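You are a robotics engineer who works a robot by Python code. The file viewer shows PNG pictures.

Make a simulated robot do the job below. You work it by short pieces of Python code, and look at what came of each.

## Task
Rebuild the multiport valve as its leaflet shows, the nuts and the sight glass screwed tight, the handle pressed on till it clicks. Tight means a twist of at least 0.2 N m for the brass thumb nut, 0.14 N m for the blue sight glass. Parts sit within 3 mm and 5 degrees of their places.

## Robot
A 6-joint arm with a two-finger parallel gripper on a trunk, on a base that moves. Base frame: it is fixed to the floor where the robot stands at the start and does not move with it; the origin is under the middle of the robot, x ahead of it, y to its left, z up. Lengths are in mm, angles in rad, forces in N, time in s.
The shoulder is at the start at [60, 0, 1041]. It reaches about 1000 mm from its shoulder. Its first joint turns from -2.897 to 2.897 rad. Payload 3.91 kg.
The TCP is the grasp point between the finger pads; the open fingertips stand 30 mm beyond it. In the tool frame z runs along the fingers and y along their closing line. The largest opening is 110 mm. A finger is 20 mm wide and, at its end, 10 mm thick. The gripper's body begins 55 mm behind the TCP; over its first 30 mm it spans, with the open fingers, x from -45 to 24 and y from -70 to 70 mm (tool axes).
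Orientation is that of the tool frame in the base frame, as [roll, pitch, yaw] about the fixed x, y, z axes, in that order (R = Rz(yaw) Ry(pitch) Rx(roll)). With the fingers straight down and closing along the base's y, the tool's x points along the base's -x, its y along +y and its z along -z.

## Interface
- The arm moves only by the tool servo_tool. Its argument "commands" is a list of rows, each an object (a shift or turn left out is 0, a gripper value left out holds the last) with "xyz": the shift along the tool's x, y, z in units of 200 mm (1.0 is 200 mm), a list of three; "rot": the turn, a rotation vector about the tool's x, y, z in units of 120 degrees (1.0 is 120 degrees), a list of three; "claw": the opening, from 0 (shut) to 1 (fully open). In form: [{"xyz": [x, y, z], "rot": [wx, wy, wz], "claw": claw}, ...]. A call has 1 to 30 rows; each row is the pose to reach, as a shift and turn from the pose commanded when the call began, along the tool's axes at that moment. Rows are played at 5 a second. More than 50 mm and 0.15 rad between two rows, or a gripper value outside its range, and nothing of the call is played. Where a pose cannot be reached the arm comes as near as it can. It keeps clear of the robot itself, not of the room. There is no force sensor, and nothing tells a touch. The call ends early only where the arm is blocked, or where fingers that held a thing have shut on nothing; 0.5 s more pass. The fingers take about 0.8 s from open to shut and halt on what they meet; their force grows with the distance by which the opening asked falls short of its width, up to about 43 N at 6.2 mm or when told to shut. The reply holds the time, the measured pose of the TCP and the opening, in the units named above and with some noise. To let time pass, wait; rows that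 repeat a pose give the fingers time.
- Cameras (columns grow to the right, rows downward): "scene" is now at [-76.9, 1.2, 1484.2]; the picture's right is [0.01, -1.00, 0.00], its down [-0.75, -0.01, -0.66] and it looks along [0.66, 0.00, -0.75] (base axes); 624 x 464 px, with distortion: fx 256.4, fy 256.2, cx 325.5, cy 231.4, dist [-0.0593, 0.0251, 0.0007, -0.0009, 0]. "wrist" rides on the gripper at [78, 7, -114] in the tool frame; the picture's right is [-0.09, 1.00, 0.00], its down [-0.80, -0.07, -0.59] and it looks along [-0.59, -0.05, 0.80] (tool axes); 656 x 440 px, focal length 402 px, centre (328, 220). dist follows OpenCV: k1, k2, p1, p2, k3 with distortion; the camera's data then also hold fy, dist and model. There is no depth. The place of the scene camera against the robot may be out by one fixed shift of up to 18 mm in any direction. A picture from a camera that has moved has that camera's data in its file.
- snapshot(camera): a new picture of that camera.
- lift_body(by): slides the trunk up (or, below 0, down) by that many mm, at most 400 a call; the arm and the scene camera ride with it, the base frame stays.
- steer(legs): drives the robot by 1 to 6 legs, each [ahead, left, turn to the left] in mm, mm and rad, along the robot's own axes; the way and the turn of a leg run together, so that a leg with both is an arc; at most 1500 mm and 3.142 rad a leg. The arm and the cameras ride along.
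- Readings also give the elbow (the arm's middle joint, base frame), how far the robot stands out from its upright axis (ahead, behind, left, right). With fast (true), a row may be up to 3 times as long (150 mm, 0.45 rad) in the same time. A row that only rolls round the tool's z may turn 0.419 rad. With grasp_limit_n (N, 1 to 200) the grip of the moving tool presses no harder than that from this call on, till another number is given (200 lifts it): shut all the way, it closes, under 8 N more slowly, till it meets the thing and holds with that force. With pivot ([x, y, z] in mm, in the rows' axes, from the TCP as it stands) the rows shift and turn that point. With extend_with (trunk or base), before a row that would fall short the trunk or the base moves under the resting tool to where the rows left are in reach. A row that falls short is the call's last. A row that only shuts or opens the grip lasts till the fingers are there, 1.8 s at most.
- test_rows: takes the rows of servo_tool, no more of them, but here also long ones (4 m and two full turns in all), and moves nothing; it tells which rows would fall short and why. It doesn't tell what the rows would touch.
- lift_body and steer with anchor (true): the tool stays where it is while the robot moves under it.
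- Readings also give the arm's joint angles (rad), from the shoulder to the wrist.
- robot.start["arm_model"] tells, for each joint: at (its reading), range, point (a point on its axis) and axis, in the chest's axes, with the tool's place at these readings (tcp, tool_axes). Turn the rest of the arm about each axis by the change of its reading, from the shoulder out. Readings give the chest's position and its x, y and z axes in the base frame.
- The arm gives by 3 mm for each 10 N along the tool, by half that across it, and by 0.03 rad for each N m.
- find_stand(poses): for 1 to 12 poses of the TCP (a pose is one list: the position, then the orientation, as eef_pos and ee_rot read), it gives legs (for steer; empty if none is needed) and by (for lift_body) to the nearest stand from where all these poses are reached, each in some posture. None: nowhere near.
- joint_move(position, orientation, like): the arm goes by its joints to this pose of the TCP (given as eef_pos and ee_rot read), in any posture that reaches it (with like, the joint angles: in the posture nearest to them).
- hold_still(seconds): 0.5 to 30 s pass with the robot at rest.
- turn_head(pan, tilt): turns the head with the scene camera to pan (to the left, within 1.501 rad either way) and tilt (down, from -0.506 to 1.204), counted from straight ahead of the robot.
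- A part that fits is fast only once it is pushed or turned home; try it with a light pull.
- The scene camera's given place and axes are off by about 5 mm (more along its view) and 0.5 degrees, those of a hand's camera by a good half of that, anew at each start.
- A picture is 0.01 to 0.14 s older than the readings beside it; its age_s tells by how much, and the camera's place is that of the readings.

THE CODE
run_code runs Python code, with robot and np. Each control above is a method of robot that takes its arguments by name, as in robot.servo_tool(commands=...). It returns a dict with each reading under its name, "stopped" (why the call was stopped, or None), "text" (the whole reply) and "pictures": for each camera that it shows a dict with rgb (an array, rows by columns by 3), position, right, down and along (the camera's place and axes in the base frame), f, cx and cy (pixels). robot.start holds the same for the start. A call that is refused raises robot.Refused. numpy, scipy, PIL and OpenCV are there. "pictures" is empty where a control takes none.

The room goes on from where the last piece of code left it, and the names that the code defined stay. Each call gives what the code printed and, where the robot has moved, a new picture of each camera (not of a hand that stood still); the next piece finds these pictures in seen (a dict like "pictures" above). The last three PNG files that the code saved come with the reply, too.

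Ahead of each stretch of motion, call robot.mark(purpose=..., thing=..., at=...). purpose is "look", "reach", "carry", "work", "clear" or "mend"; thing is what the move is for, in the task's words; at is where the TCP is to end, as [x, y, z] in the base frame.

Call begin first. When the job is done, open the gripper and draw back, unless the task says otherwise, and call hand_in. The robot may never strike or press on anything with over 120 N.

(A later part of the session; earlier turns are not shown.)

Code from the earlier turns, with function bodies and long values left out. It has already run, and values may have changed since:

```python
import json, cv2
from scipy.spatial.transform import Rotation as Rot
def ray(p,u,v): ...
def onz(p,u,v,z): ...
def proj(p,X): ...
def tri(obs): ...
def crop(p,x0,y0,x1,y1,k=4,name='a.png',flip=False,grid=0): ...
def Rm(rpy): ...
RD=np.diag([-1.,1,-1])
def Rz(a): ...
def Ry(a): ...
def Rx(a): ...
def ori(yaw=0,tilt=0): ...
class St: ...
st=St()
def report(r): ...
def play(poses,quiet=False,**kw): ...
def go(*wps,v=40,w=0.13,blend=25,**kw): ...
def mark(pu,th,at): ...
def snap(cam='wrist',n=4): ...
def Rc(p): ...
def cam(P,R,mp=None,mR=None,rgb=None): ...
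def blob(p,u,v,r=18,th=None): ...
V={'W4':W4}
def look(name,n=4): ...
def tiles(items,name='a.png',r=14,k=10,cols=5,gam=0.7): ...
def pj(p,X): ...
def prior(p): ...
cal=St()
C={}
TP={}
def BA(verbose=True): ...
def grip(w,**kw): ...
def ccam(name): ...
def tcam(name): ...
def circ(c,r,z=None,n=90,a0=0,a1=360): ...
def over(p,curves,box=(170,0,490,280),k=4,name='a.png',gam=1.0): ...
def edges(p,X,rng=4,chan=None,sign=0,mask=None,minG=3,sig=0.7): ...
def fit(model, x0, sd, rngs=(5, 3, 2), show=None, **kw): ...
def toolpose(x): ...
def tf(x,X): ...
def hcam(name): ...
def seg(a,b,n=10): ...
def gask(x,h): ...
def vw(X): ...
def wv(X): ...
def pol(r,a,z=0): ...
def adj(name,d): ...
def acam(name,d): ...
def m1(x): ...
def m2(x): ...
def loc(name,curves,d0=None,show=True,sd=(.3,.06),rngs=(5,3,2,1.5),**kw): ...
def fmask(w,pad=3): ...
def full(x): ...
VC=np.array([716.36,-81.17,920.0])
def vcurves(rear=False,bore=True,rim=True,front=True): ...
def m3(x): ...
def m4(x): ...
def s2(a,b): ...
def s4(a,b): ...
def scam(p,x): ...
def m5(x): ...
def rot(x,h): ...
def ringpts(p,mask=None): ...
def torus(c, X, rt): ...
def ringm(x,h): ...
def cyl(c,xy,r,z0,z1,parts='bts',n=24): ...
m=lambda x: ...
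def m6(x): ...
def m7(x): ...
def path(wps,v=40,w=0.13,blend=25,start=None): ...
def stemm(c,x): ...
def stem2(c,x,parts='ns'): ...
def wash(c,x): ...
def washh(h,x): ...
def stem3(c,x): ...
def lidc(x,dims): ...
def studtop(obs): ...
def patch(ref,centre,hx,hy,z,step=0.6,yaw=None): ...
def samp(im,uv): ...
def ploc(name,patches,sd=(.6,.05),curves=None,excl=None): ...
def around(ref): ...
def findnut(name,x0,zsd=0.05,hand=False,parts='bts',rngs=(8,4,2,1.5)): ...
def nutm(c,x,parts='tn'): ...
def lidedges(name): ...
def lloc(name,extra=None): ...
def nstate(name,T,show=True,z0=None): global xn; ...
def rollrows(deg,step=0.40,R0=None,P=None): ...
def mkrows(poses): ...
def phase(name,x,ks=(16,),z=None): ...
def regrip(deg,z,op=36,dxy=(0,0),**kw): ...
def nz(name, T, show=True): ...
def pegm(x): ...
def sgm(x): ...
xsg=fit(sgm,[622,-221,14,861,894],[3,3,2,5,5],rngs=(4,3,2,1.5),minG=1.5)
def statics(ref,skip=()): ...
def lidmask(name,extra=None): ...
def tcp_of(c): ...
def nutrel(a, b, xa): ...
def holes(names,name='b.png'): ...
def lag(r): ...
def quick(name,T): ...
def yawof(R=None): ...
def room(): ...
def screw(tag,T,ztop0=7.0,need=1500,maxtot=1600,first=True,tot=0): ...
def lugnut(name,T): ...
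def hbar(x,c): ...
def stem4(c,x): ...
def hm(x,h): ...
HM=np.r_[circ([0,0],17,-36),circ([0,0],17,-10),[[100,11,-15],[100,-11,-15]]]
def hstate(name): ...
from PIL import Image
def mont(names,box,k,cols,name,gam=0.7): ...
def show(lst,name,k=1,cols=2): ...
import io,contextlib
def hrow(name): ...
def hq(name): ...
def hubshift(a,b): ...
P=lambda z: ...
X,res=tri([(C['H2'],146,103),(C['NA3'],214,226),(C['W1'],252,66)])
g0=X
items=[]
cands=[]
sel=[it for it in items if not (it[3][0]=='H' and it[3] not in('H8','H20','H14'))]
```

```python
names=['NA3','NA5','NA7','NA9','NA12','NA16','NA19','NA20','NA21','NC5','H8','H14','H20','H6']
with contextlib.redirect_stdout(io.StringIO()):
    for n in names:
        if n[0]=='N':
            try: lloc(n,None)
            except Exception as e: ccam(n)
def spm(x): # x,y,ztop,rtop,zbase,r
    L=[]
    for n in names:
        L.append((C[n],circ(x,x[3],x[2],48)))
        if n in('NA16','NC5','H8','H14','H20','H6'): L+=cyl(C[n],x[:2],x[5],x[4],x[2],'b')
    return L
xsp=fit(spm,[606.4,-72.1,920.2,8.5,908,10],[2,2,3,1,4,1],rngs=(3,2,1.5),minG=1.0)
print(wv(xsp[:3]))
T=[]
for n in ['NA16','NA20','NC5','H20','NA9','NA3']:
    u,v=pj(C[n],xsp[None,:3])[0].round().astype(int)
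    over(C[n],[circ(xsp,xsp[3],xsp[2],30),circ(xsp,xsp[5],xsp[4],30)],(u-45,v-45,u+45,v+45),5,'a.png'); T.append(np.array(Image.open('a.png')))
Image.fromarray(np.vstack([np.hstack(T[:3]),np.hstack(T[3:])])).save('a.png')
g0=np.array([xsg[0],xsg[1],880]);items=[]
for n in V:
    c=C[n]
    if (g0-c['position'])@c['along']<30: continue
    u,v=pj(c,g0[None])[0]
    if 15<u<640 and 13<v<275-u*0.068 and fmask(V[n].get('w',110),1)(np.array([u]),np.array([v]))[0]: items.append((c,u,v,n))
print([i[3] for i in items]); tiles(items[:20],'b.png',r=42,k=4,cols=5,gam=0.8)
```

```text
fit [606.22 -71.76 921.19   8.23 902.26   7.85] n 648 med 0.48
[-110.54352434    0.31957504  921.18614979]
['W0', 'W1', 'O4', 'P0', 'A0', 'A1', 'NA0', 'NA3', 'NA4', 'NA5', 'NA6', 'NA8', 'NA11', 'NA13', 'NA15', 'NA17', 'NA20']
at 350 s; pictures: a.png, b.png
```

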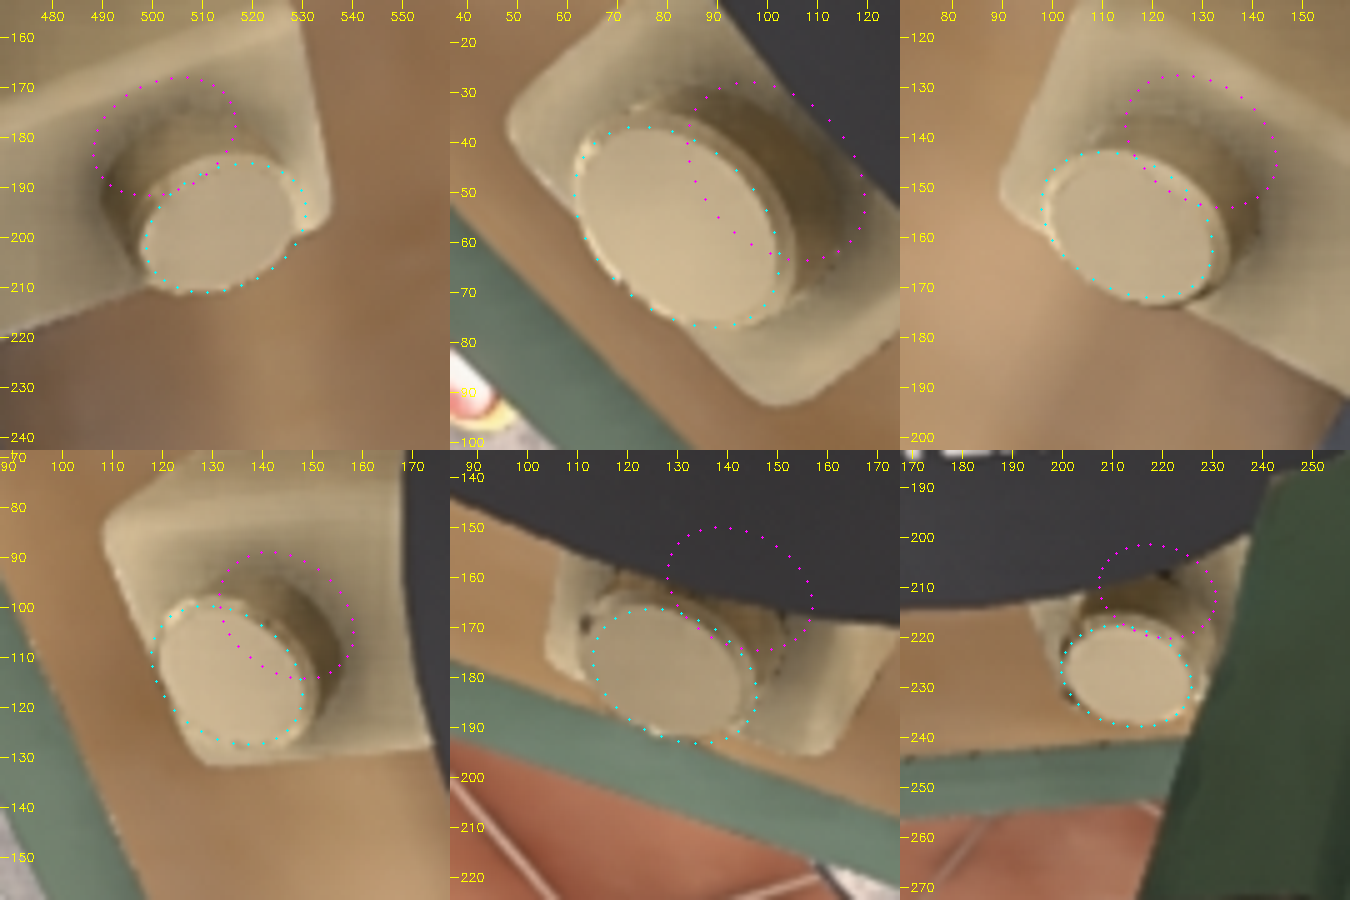

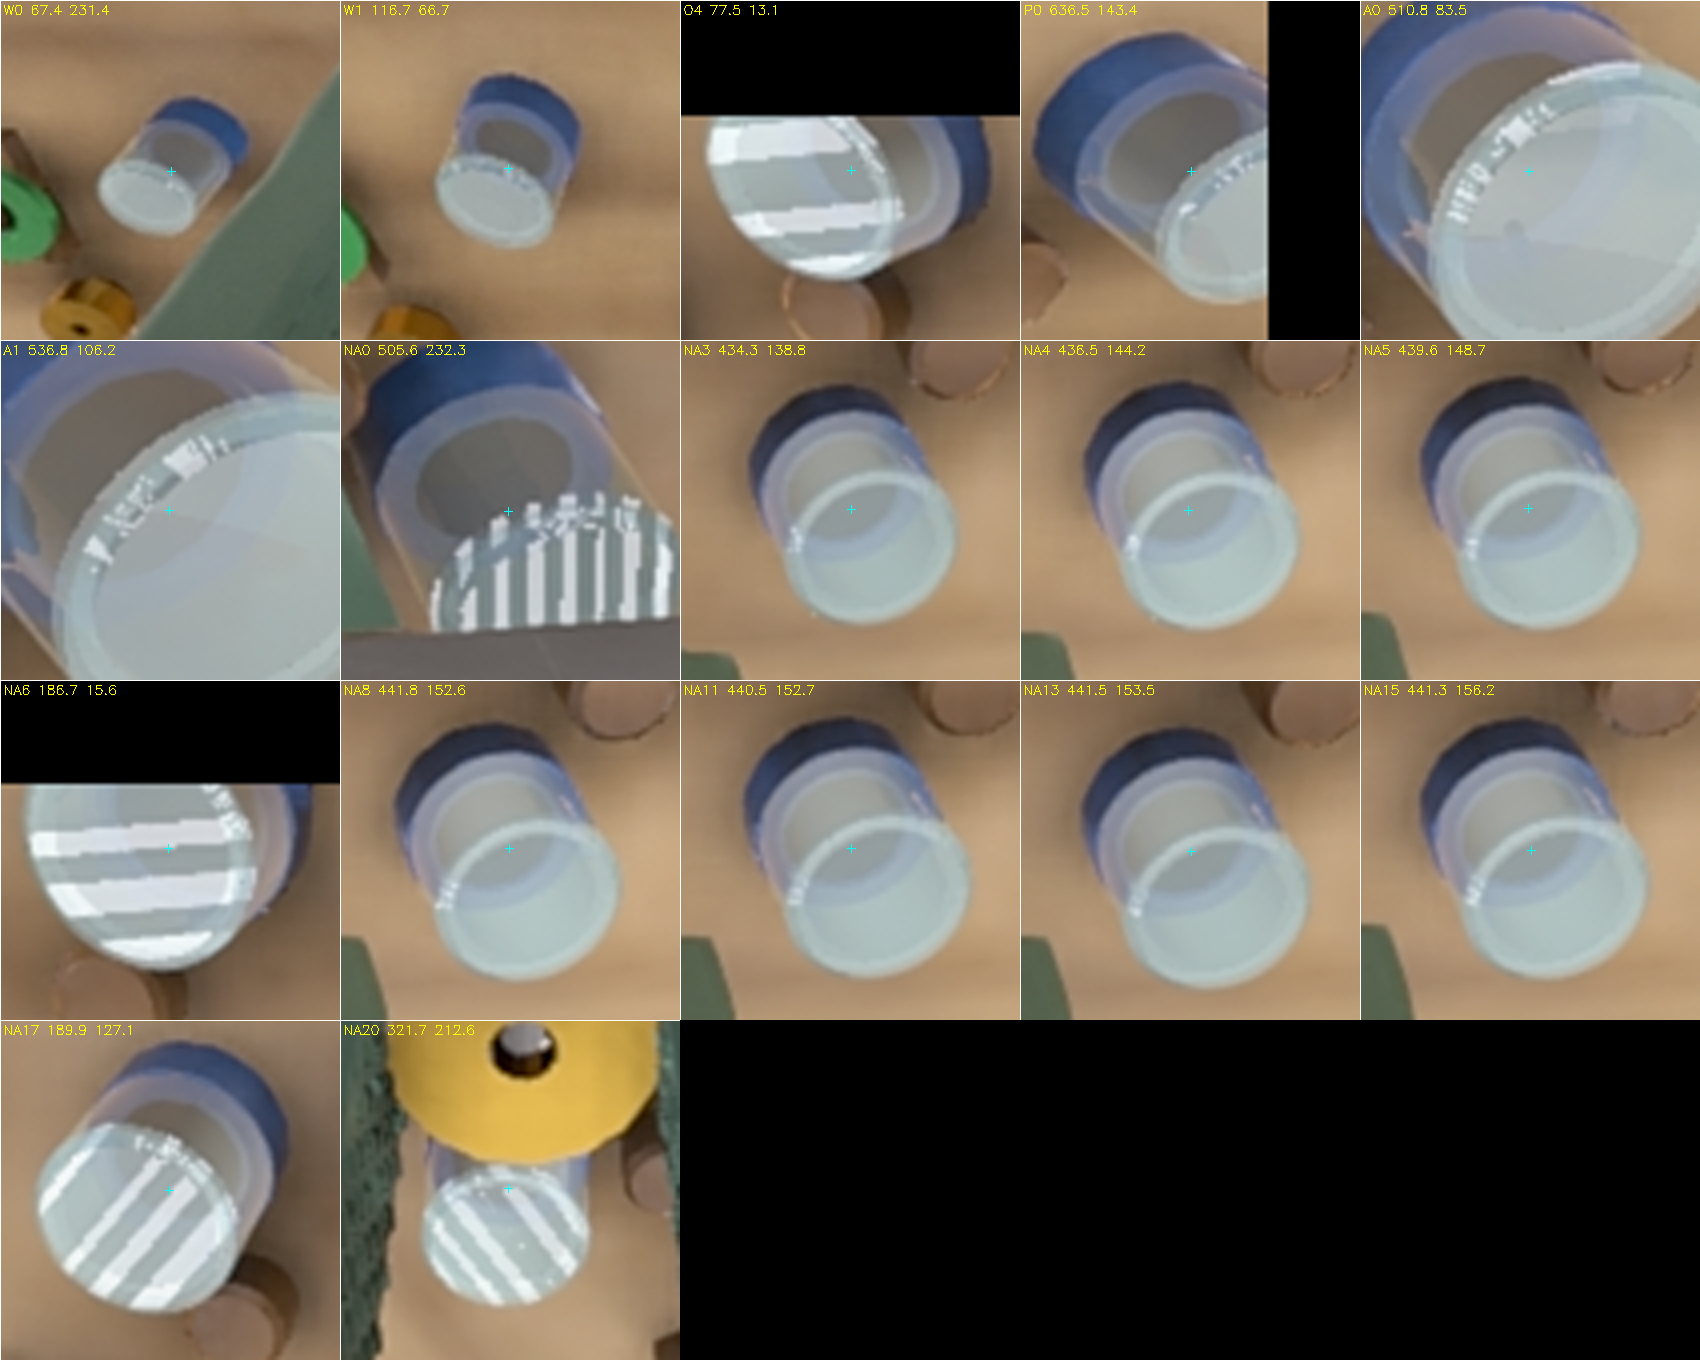

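```python
xsp=fit(spm,[606.22,-71.76,921.19,8.2,912,9],[2,2,3,1,3,.05],rngs=(2,1.5,1.5),minG=1.0)
sn=['NA3','NA4','NA5','NA8','NA11','NA13','NA15','NA17','NA20','P0','A0','NA0','W1','NA6']
def sgm(x): # x,y,rc,z0,rt,z1
    L=[]
    for n in sn:
        if n not in('NA20','NA6'): L+=cyl(C[n],x[:2],x[2],x[3],x[3]+12,'b')
        if n not in('NA0','P0'): L+=cyl(C[n],x[:2],x[4],x[3]+14,x[5],'t')
    return L
xg=fit(sgm,[xsg[0],xsg[1],14,861.3,13,894],[2,2,1,1,1,2],rngs=(4,2.5,1.5),minG=1.5)
T=[]
for n in ['NA17','A0','NA0','NA5']:
    u,v=pj(C[n],np.array([[xg[0],xg[1],878]]))[0].round().astype(int); v=max(v,75)
    over(C[n],[circ(xg,xg[2],xg[3],40),circ(xg,xg[2],xg[3]+12,40),circ(xg,xg[4],xg[5],40),circ(xg,9.5,xg[3]+12,40)],(u-75,v-75,u+75,v+75),4,'a.png'); T.append(np.array(Image.open('a.png')))
Image.fromarray(np.vstack([np.hstack(T[:2]),np.hstack(T[2:])])).save('a.png')
# finger profile on the plane x=+10 (tool)
t=cam([0,0,0],np.eye(3),cal.mp,cal.mR,V['H0']['rgb'])
ys=np.arange(-55,55,.1); zs=np.arange(-45,35,.1); Y,Z=np.meshgrid(ys,zs)
uv=pj(t,np.c_[np.full(Y.size,10.),Y.ravel(),Z.ravel()]).astype(np.float32)
im=cv2.remap(V['H0']['rgb'],uv[:,0].reshape(Y.shape),uv[:,1].reshape(Y.shape),cv2.INTER_CUBIC)
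for z in range(-40,35,10): cv2.line(im,(0,(z+45)*10),(1100,(z+45)*10),(255,255,0),1); cv2.putText(im,str(z),(2,(z+45)*10-2),0,.5,(255,255,0))
for b in(0,10,15,20):
    for sg in(1,-1): X_=int((sg*(23+b)+55)*10); cv2.line(im,(X_,0),(X_,800),(0,255,255),1)
Image.fromarray(im).save('b.png')
over(C['W4'],[circ(VC,76,945,120),circ(VC,79,945,120),circ(VC,76,925,120)],(170,0,490,280),4,'c.png')
```

```text
fit [606.54 -71.94 921.58   8.12 911.11   9.02] n 653 med 0.38
fit [ 622.54 -221.89   13.86  861.74   13.16  894.9 ] n 470 med 0.48
at 350 s; pictures: a.png, b.png, c.png
```

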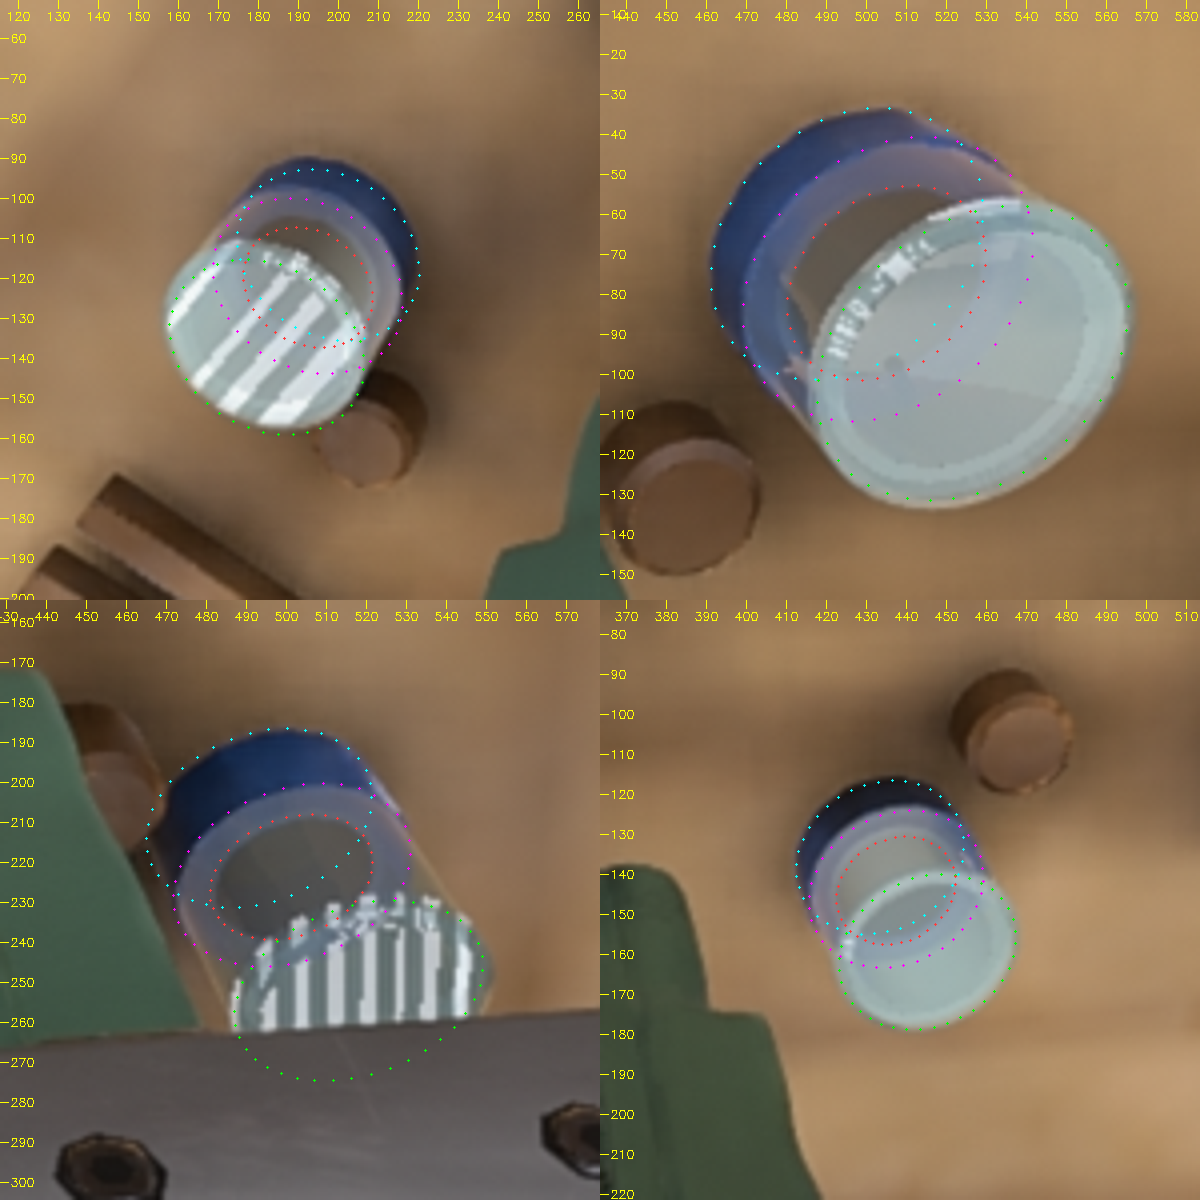

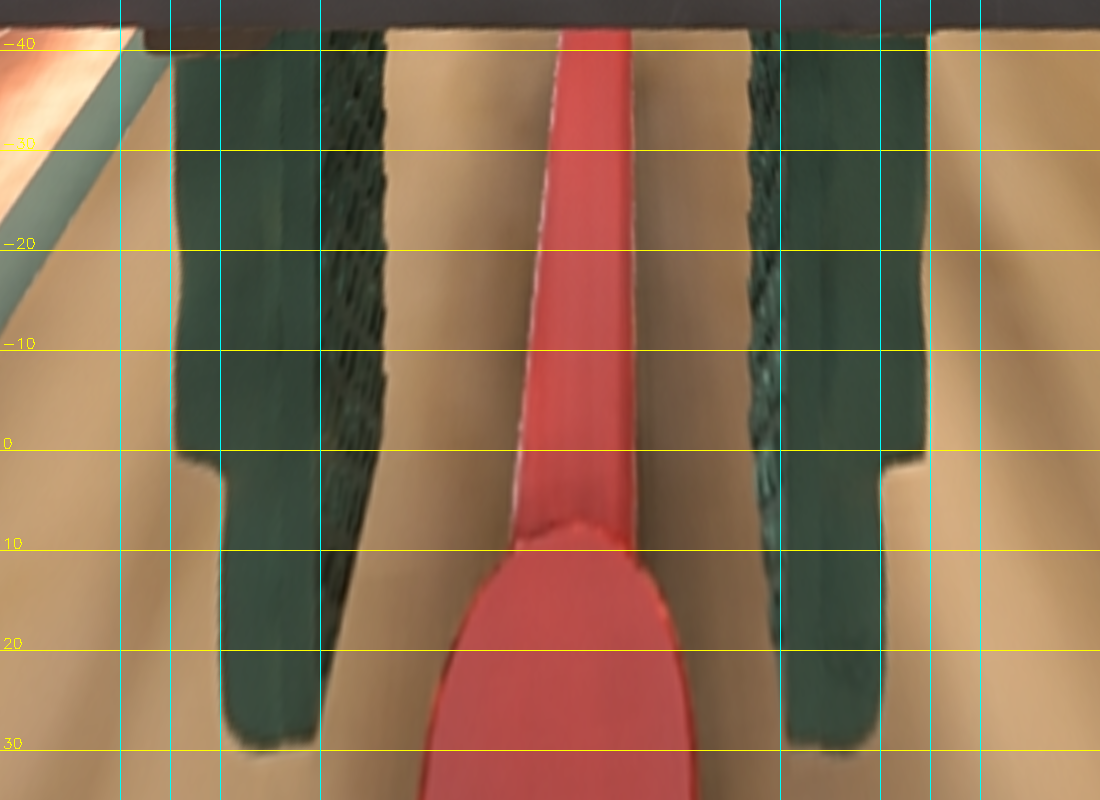

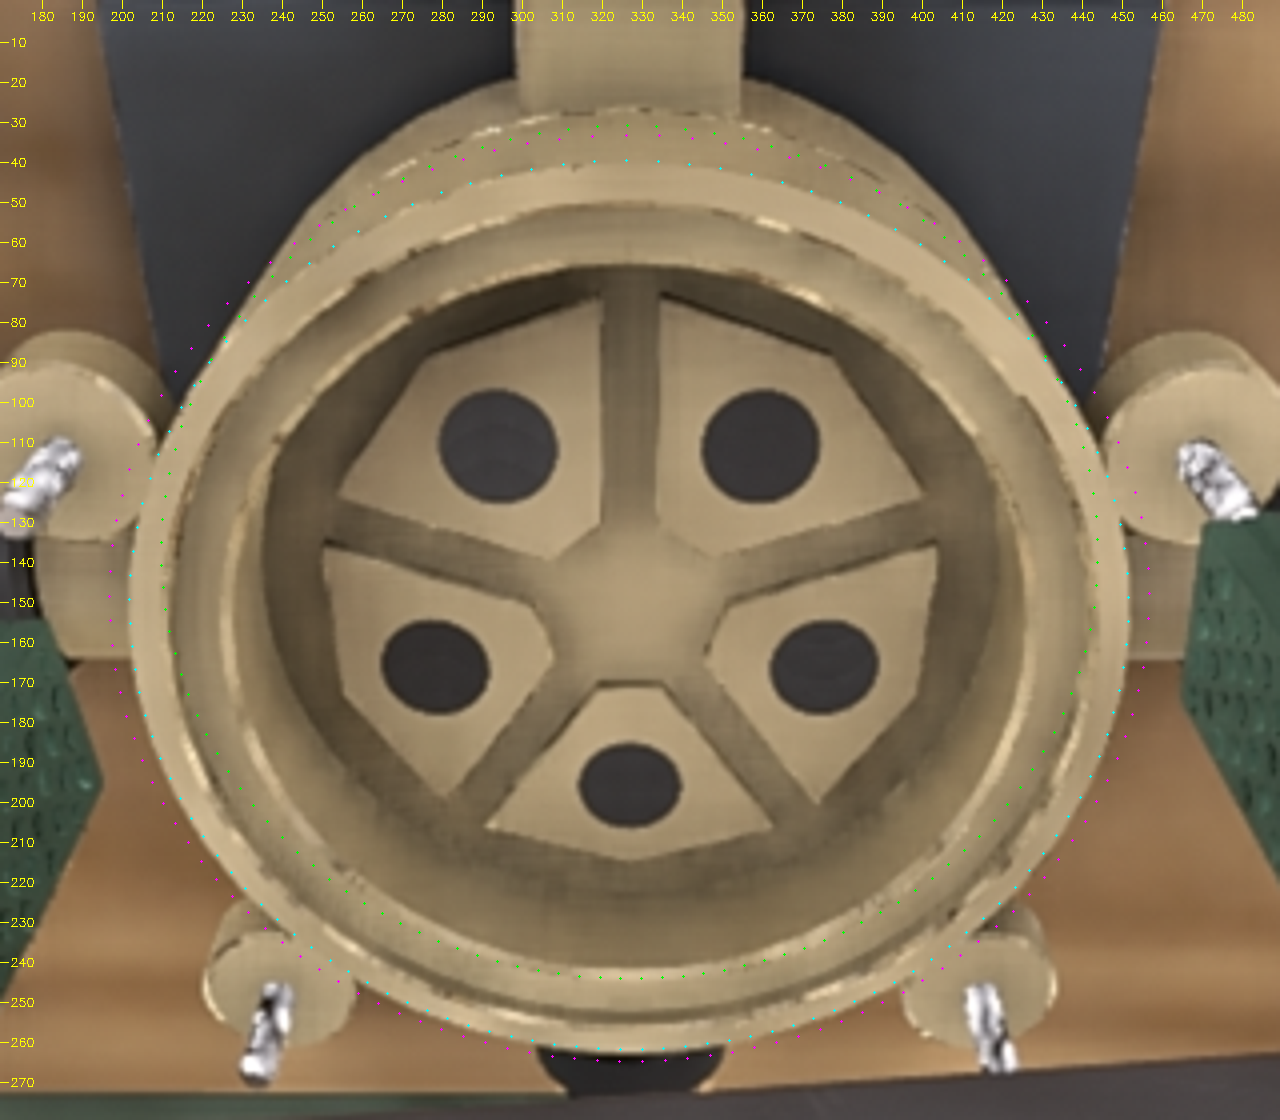

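```python
mark('work','handle',[716,-81,1029.6])
play([(P(1027),st.R,0.0),(P(1025),st.R,None),(P(1022.5),st.R,None)],grasp_limit_n=200,quiet=True); hq('H24')
mark('clear','handle',[715,-81,1058])
play([(P(1027.5),st.R,None),(P(1027.5),st.R,44/110),(P(1035),st.R,None),(P(1050),st.R,None)],quiet=True)
look('H25')
mark('reach','sight glass',[622.5,-221.9,910])
r=go((P(1059),ori(-88),None),([665,-158,1057],ori(-35),None),([620.5,-221.3,985],ori(40),None),([620.5,-221.3,938],ori(40),None,25),w=0.14)
look('SG0'); c=ccam('SG0')
def sg1(x,c): return cyl(c,x[:2],13.86,x[2],x[2]+12,'b')+cyl(c,x[:2],13.16,x[2]+14,x[2]+33.2,'ts')
x=fit(lambda x:sg1(x,c),[xg[0],xg[1],861.6],[3,3,1],rngs=(8,4,2),mask=fmask(44))
print('glass rel TCP',x-TP['SG0'][0], TP['SG0'][0]-st.p)
over(c,[m[1] for m in sg1(x,c)],(230,20,430,230),4)
```

```text
H24 cmd [ 713.8  -80.5 1022.5] camz 1029.52 visz 1029.81 1029.64 hub [ -0.35  -0.17 -15.72] inhand [ -0.43   0.27 -34.41  -0.09  -1.43  -0.71] yaw -94.98
H25 cam-derived err [ 1.6 -0.5  0.8] [-0.38 -0.21  0.2 ] chest [142.6, -167.9, 1039.9]
t 356.5 pos [623.7, -222.7, 940.2] err [ 3.2 -1.4  2.2] aerr [-0.11  0.28  0.08] w 43.8 stop None q [-0.021, 0.576, 0.0, 1.754, -0.002, 0.815, -0.672]
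SG0 cam-derived err [ 3.3 -1.2  2.4] [-0.1   0.06  0.13] chest [142.5, -168.4, 1039.9]
fit [ 622.31 -221.14  862.98] n 58 med 0.29
glass rel TCP [ -1.42032904   1.45479811 -77.29948657] [ 3.22630842 -1.29703641  2.27734746]
at 357 s; pictures: scene, wrist, a.png
```

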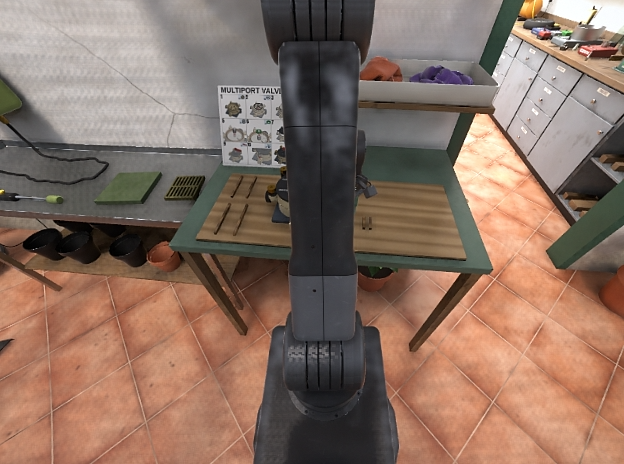

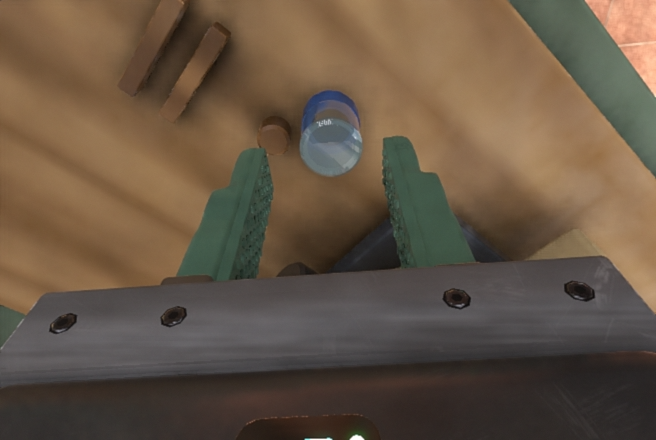

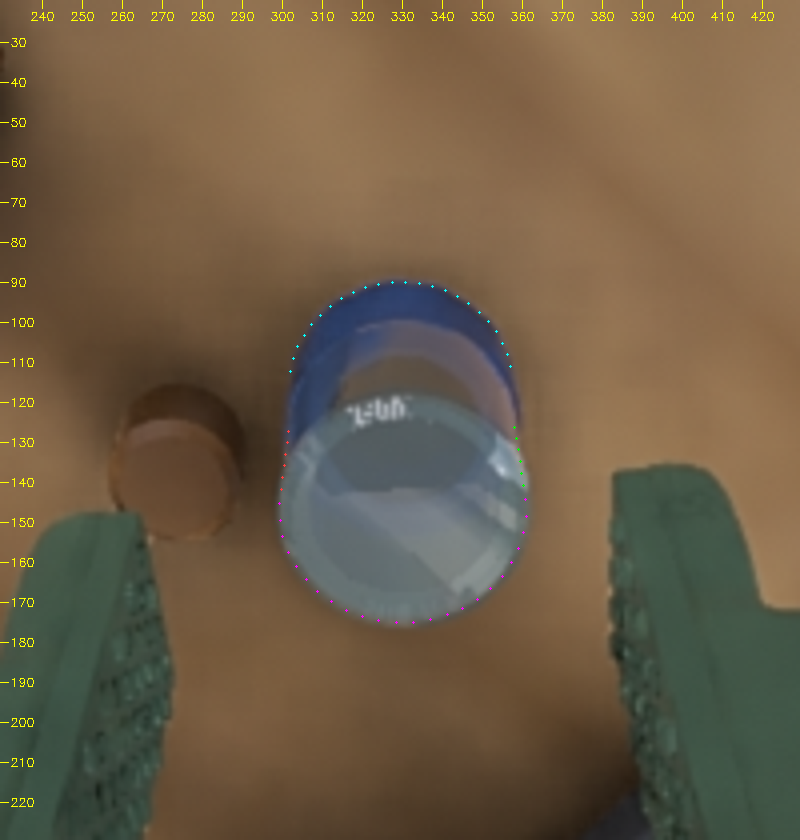

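```python
go(([619.9,-219.8,908.4],None,35),v=15)
def gstate(name,x0=(-.3,0,-48.6),sd=(3,3,1),show=True,tilt=False):
    look(name); h=hcam(name)
    x=fit(lambda x:sg1(x,h),list(x0),list(sd),rngs=(6,3,2),mask=fmask(V[name]['w']-1,2))
    if show: over(h,[m[1] for m in sg1(x,h)],(250,60,410,230),5,gam=0.8)
    return x
x=gstate('SG1'); print(x, prior(V['SG1'])[0])
crop(V['H25'],100,0,560,280,2,'b.png')
```

```text
t 357.6 pos [621.3, -222.0, 910.7] err [ 1.4 -2.2  2.3] aerr [-0.19  0.37  0.08] w 35.2 stop None q [-0.026, 0.632, 0.0, 1.777, -0.003, 0.737, -0.667]
SG1 cam-derived err [ 1.5 -0.5  1.9] [-0.14  0.15  0.05] chest [142.4, -168.4, 1039.9]
fit [ -0.15  -0.67 -47.38] n 60 med 0.4
[ -0.14830749  -0.66685376 -47.37850922] [ 621.36496273 -221.13563721  910.50825388]
at 358 s; pictures: scene, wrist, a.png, b.png
```

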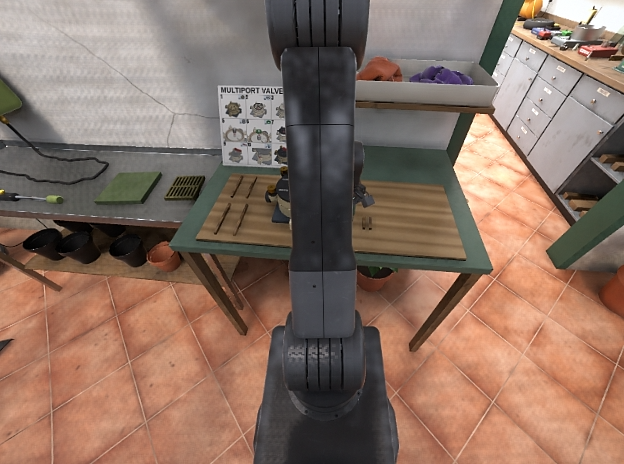

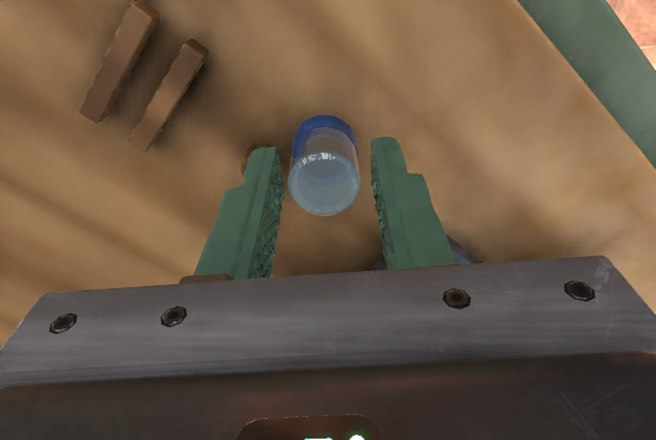

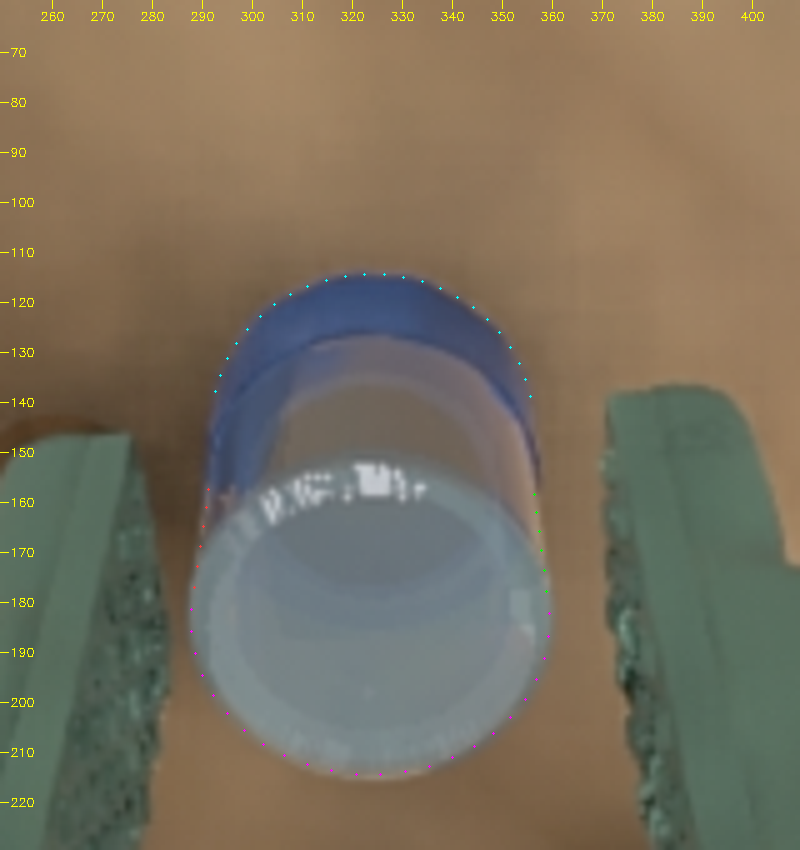

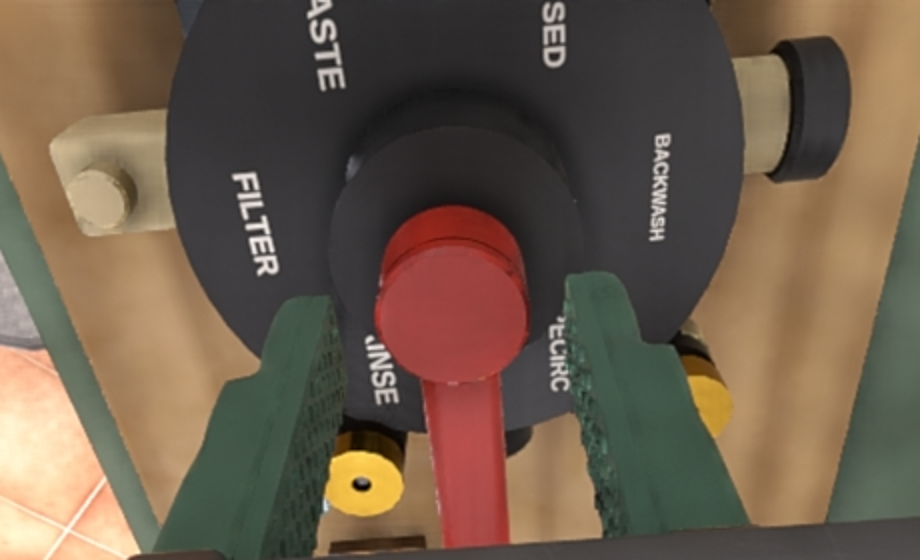

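```python
p1=st.p+Rz(40)@np.array([0.5,-0.5,0])
r=play([(p1,st.R,None),(p1,st.R,0.0)],grasp_limit_n=25)
x=gstate('SG2',sd=(3,3,.3),x0=(-.3,0,-48.6),show=False); print(x, prior(V['SG2'])[0])
if 23<r['gripper_width']<29:
    mark('carry','sight glass',[606.4,-71.9,965])
    r=go(([p1[0],p1[1],978],ori(40),None,25),([604.3,-71.3,977],ori(184),None),w=0.145)
    x=gstate('SG3',sd=(3,3,.3),x0=x); print(x, prior(V['SG3'])[0])
```

```text
t 358.8 pos [622.1, -222.9, 909.9] err [ 1.5 -3.   1.5] aerr [-0.11 -0.01  0.14] w 26.0 stop None q [-0.026, 0.634, 0.0, 1.777, -0.003, 0.73, -0.668]
SG2 cam-derived err [ 1.7 -0.7  1.5] [ 0.04 -0.11  0.06] chest [142.4, -168.4, 1039.9]
fit [ -0.85   0.1  -46.83] n 39 med 0.32
[ -0.85248859   0.09734308 -46.82827117] [ 622.22598524 -221.74392341  909.88043163]
t 363.7 pos [605.2, -72.7, 979.0] err [ 0.9 -1.4  2. ] aerr [-0.2  -0.07  0.13] w 26.0 stop None q [-0.386, 0.483, 0.0, 1.751, -0.002, 0.904, -2.822]
SG3 cam-derived err [ 1.5 -2.   1.4] [ 0.03 -0.1   0.13] chest [142.2, -167.9, 1039.9]
fit [ -0.89   0.11 -46.91] n 37 med 0.29
[ -0.89323023   0.11357978 -46.90611687] [605.50358738 -72.99756415 978.68379101]
at 364 s; pictures: scene, wrist, a.png
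```

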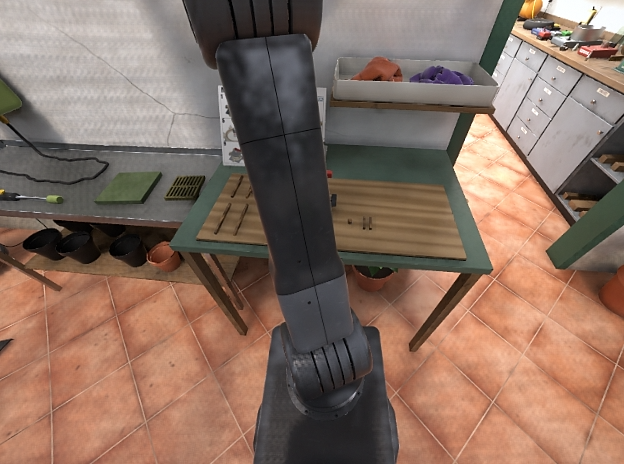

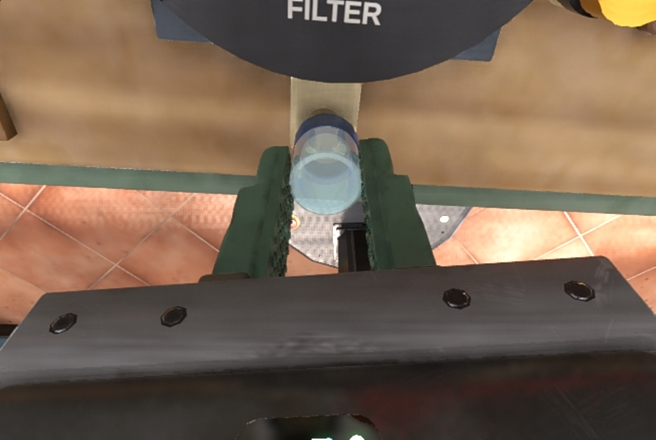

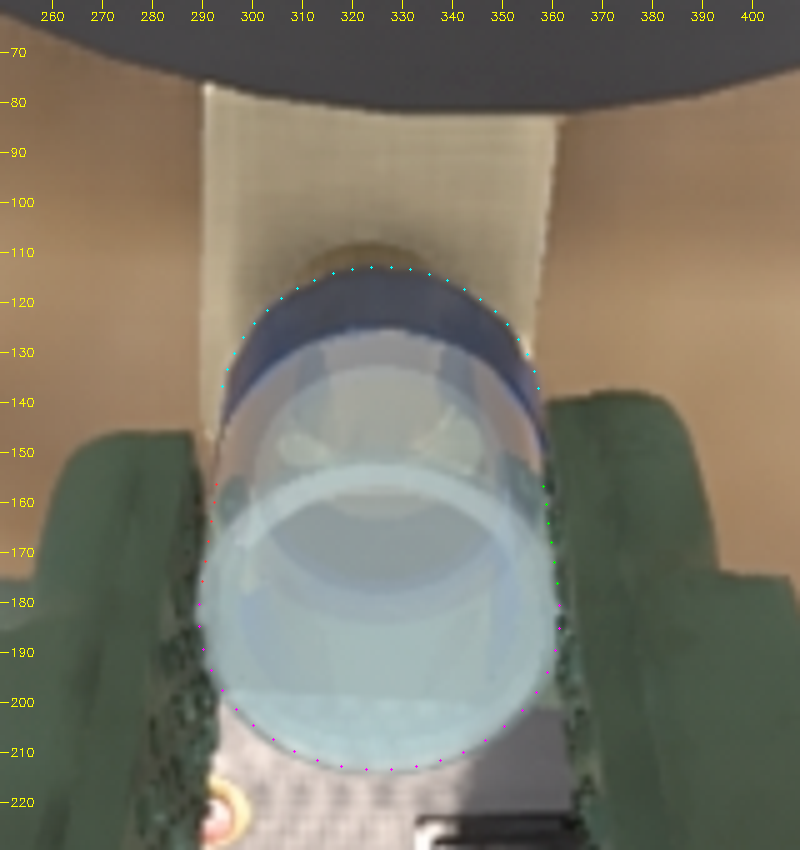

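```python
h=hcam('SG3')
def sg2(x,c): # x,y,z0,rc,rt,H,hc,rb
    return cyl(c,x[:2],x[3],x[2],x[2]+12,'b')+[(c,circ(x,x[4],x[2]+x[5],60))]+cyl(c,x[:2],x[3],x[2],x[2]+x[6],'n')+[(c,circ(x,x[7],x[2]+x[6],50))]
xgh=fit(lambda x:sg2(x,h),[-.3,0.1,-48.3,13.9,13.2,33.5,12,9.6],[3,3,.01,.5,.5,2,2,1],rngs=(3,2,1.5),mask=fmask(25,1),minG=1.5)
GM=np.vstack([circ(xgh,14.5,xgh[2],24),circ(xgh,14.5,xgh[2]+34,24)])
def gs(name,k=6,xh=None):
    xh=xgh if xh is None else xh
    rs=lloc(name,GM)
    for P_,R_ in rs: print('   glass bottom rel spigot top',(P_+R_@RD.T@xh[:3]-xsp[:3]).round(2))
    P_,R_=TP[name]
    over(C[name],[circ(xsp,9.02,xsp[4],50),circ(xsp,8.12,xsp[2],50)]+[P_+m[1]@(R_@RD.T).T for m in sg2(xh,hcam(name))],(260,60,400,220),k,gam=0.8)
    return rs
rs=gs('SG3')
c=C['SG3']
y=fit(lambda x:cyl(c,x[:2],9.02,xsp[4],xsp[2],'b')[:0]+[(c,circ(x,9.02,xsp[4],30,-35,35))],xsp[:2],[2,2],rngs=(2,1.5),minG=1.0); print(y-xsp[:2])
print(HM.min(0),HM.max(0))
```

```text
fit [ -0.85   0.11 -48.3   13.41  13.03  34.68  12.88  10.34] n 126 med 0.17
SG3 1 d [ 1.01 -0.11 -0.19 -0.   -0.    0.  ] true [606.52 -73.11 978.5 ] minus cmd [ 2.22 -1.81  1.5 ] [-0.09 -0.09  0.13]
fit [ 1.05 -0.06  0.2  -0.   -0.    0.  ] n 55 med 0.19
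SG3 true [606.55 -73.05 978.89] minus cmd [ 2.25 -1.75  1.89] [-0.09 -0.08  0.13]
   glass bottom rel spigot top [ 0.91 -1.29  8.62]
   glass bottom rel spigot top [ 0.94 -1.24  9.01]
fit [606.56 -71.99] n 30 med 0.09
[ 0.02821566 -0.05395819]
[-16.98941006 -16.99735231 -36.        ] [100.          16.99735231 -10.        ]
at 364 s; pictures: a.png
```

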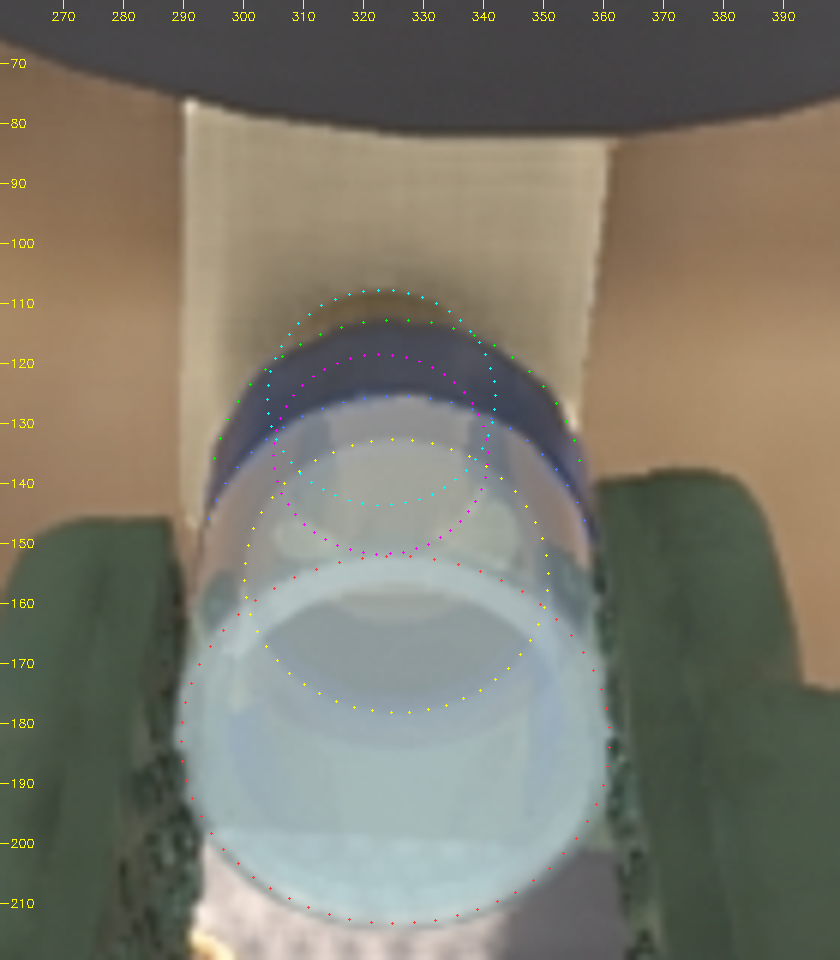

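```python
def gq(name,show=True):
    with contextlib.redirect_stdout(io.StringIO()):
        look(name); h=hcam(name)
        x=fit(lambda x:sg2(np.r_[x,xgh[3:]],h),xgh[:3],[1,1,2],rngs=(5,3,1.5),mask=fmask(V[name]['w']-1,1),minG=1.5)
        xh=np.r_[x,xgh[3:]]; rs=gs(name,xh=xh)
    e=np.mean([P_+R_@RD.T@x-xsp[:3] for P_,R_ in rs],0)
    ye=np.degrees(Rot.from_matrix(prior(V[name])[1]@st.R.T).as_rotvec())
    print(name,'cmd',st.p.round(1),'true-cmd',(np.mean([r_[0] for r_ in rs],0)-st.p).round(2),'glass rel top',e.round(2),'inhand',x.round(2),'aerr',ye.round(2),'w',V[name]['w'])
    return e
q=np.array([603.6,-70.3])
go(([q[0],q[1],970],None,None),v=8,quiet=True); e=gq('SG4')
q=q-0.6*e[:2]
go(([q[0],q[1],963.5],None,None),v=4,quiet=True); e=gq('SG5')
```

```text
SG4 cmd [603.6 -70.3 970. ] true-cmd [ 1.67 -1.98  0.97] glass rel top [-0.24 -0.53  1.18] inhand [ -0.94   0.1  -48.21] aerr [-0.17 -0.1   0.01] w 26.0
SG5 cmd [603.7 -70.  963.5] true-cmd [ 2.64 -1.97  3.38] glass rel top [ 1.49 -0.01 -3.31] inhand [ -1.53  -0.03 -48.62] aerr [-0.16 -0.14 -0.01] w 26.0
at 365 s; pictures: scene, wrist, a.png
```

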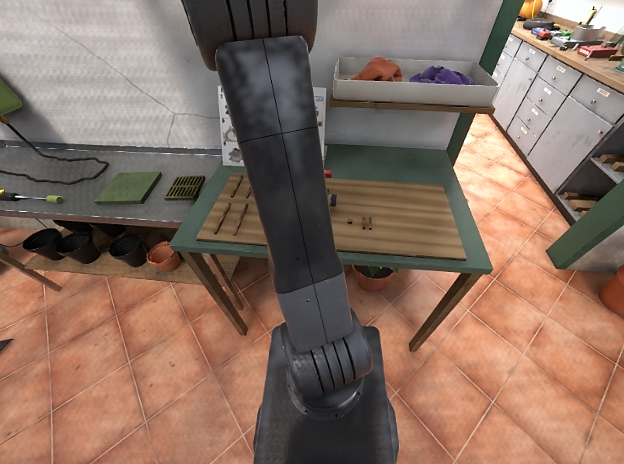

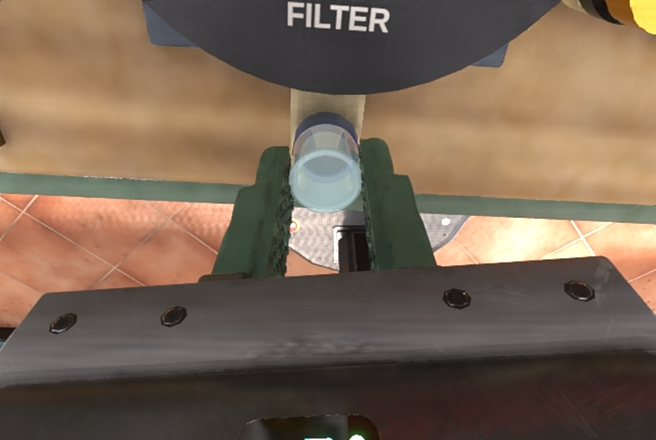

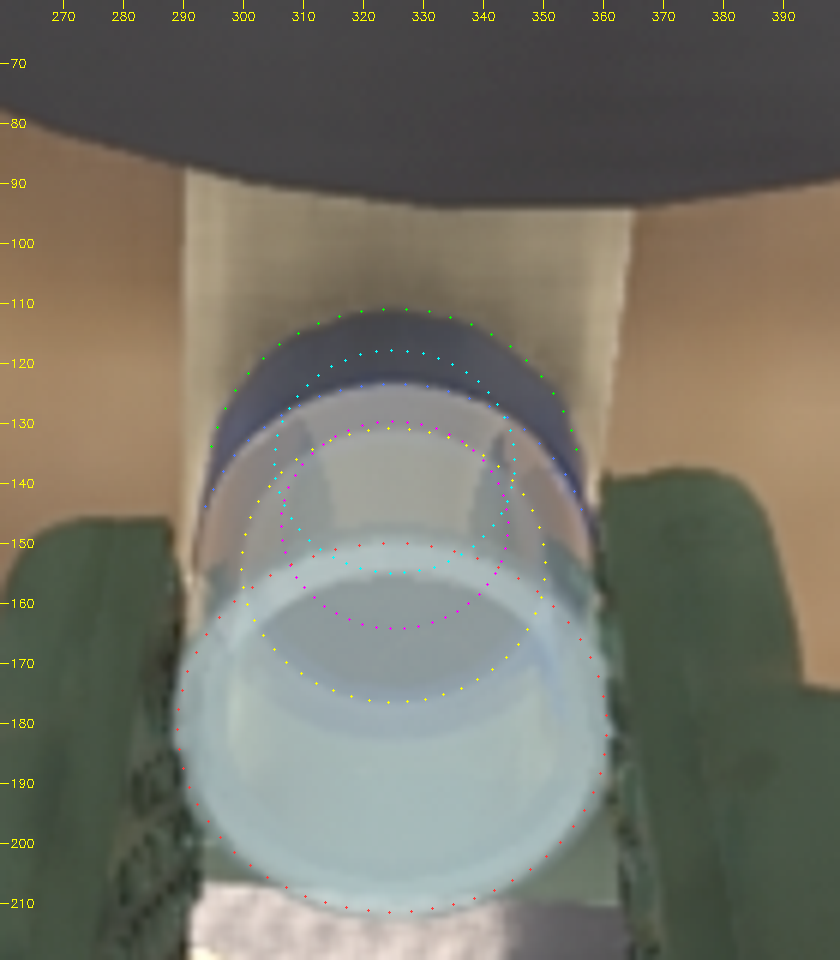

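```python
pp=snap(n=16)
def enh(rgb,box=(290,115,362,195),k=9):
    x0,y0,x1,y1=box; c=rgb[y0:y1,x0:x1].astype(float)
    f=c[...,0]-c[...,2]; lo,hi=np.percentile(f[35:70,15:60],[1,99]); g=np.clip((f-lo)/(hi-lo+8),0,1)*255
    return cv2.resize(g.astype(np.uint8),None,fx=k,fy=k,interpolation=cv2.INTER_CUBIC)
Image.fromarray(np.hstack([enh(V['SG3']['rgb']),enh(V['SG4']['rgb']),enh(pp['rgb'])])).save('a.png')
for n,im in(('SG3',V['SG3']['rgb']),('SG4',V['SG4']['rgb']),('SG5',pp['rgb'])):
    f=im[148:184,321:330].astype(float).mean(1); print(n,dict(zip(range(148,184),(f[:,0]-f[:,2]).round().astype(int).tolist())))
print(prior(V['SG3'])[0],prior(V['SG4'])[0],prior(V['SG5'])[0])
```

```text
SG3 {148: 1, 149: -3, 150: -6, 151: -9, 152: -12, 153: -15, 154: -17, 155: -16, 156: -12, 157: -7, 158: -4, 159: -3, 160: -3, 161: -4, 162: -6, 163: -9, 164: -13, 165: -14, 166: -15, 167: -15, 168: -15, 169: -15, 170: -15, 171: -15, 172: -15, 173: -15, 174: -17, 175: -19, 176: -24, 177: -27, 178: -28, 179: -28, 180: -27, 181: -25, 182: -24, 183: -23}
SG4 {148: 1, 149: -4, 150: -7, 151: -9, 152: -11, 153: -14, 154: -17, 155: -17, 156: -14, 157: -10, 158: -7, 159: -6, 160: -6, 161: -6, 162: -7, 163: -10, 164: -12, 165: -14, 166: -14, 167: -14, 168: -14, 169: -14, 170: -15, 171: -14, 172: -15, 173: -15, 174: -16, 175: -20, 176: -24, 177: -28, 178: -27, 179: -26, 180: -25, 181: -24, 182: -24, 183: -23}
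SG5 {148: -7, 149: -9, 150: -13, 151: -16, 152: -18, 153: -17, 154: -15, 155: -12, 156: -11, 157: -12, 158: -13, 159: -13, 160: -13, 161: -13, 162: -13, 163: -14, 164: -14, 165: -14, 166: -14, 167: -14, 168: -15, 169: -15, 170: -14, 171: -15, 172: -16, 173: -18, 174: -23, 175: -28, 176: -29, 177: -28, 178: -26, 179: -25, 180: -25, 181: -25, 182: -25, 183: -23}
[605.50358738 -72.99756415 978.68379101] [603.94465548 -72.09240568 971.05523521] [605.45056248 -72.10855073 967.4857478 ]
at 365 s; pictures: a.png
```

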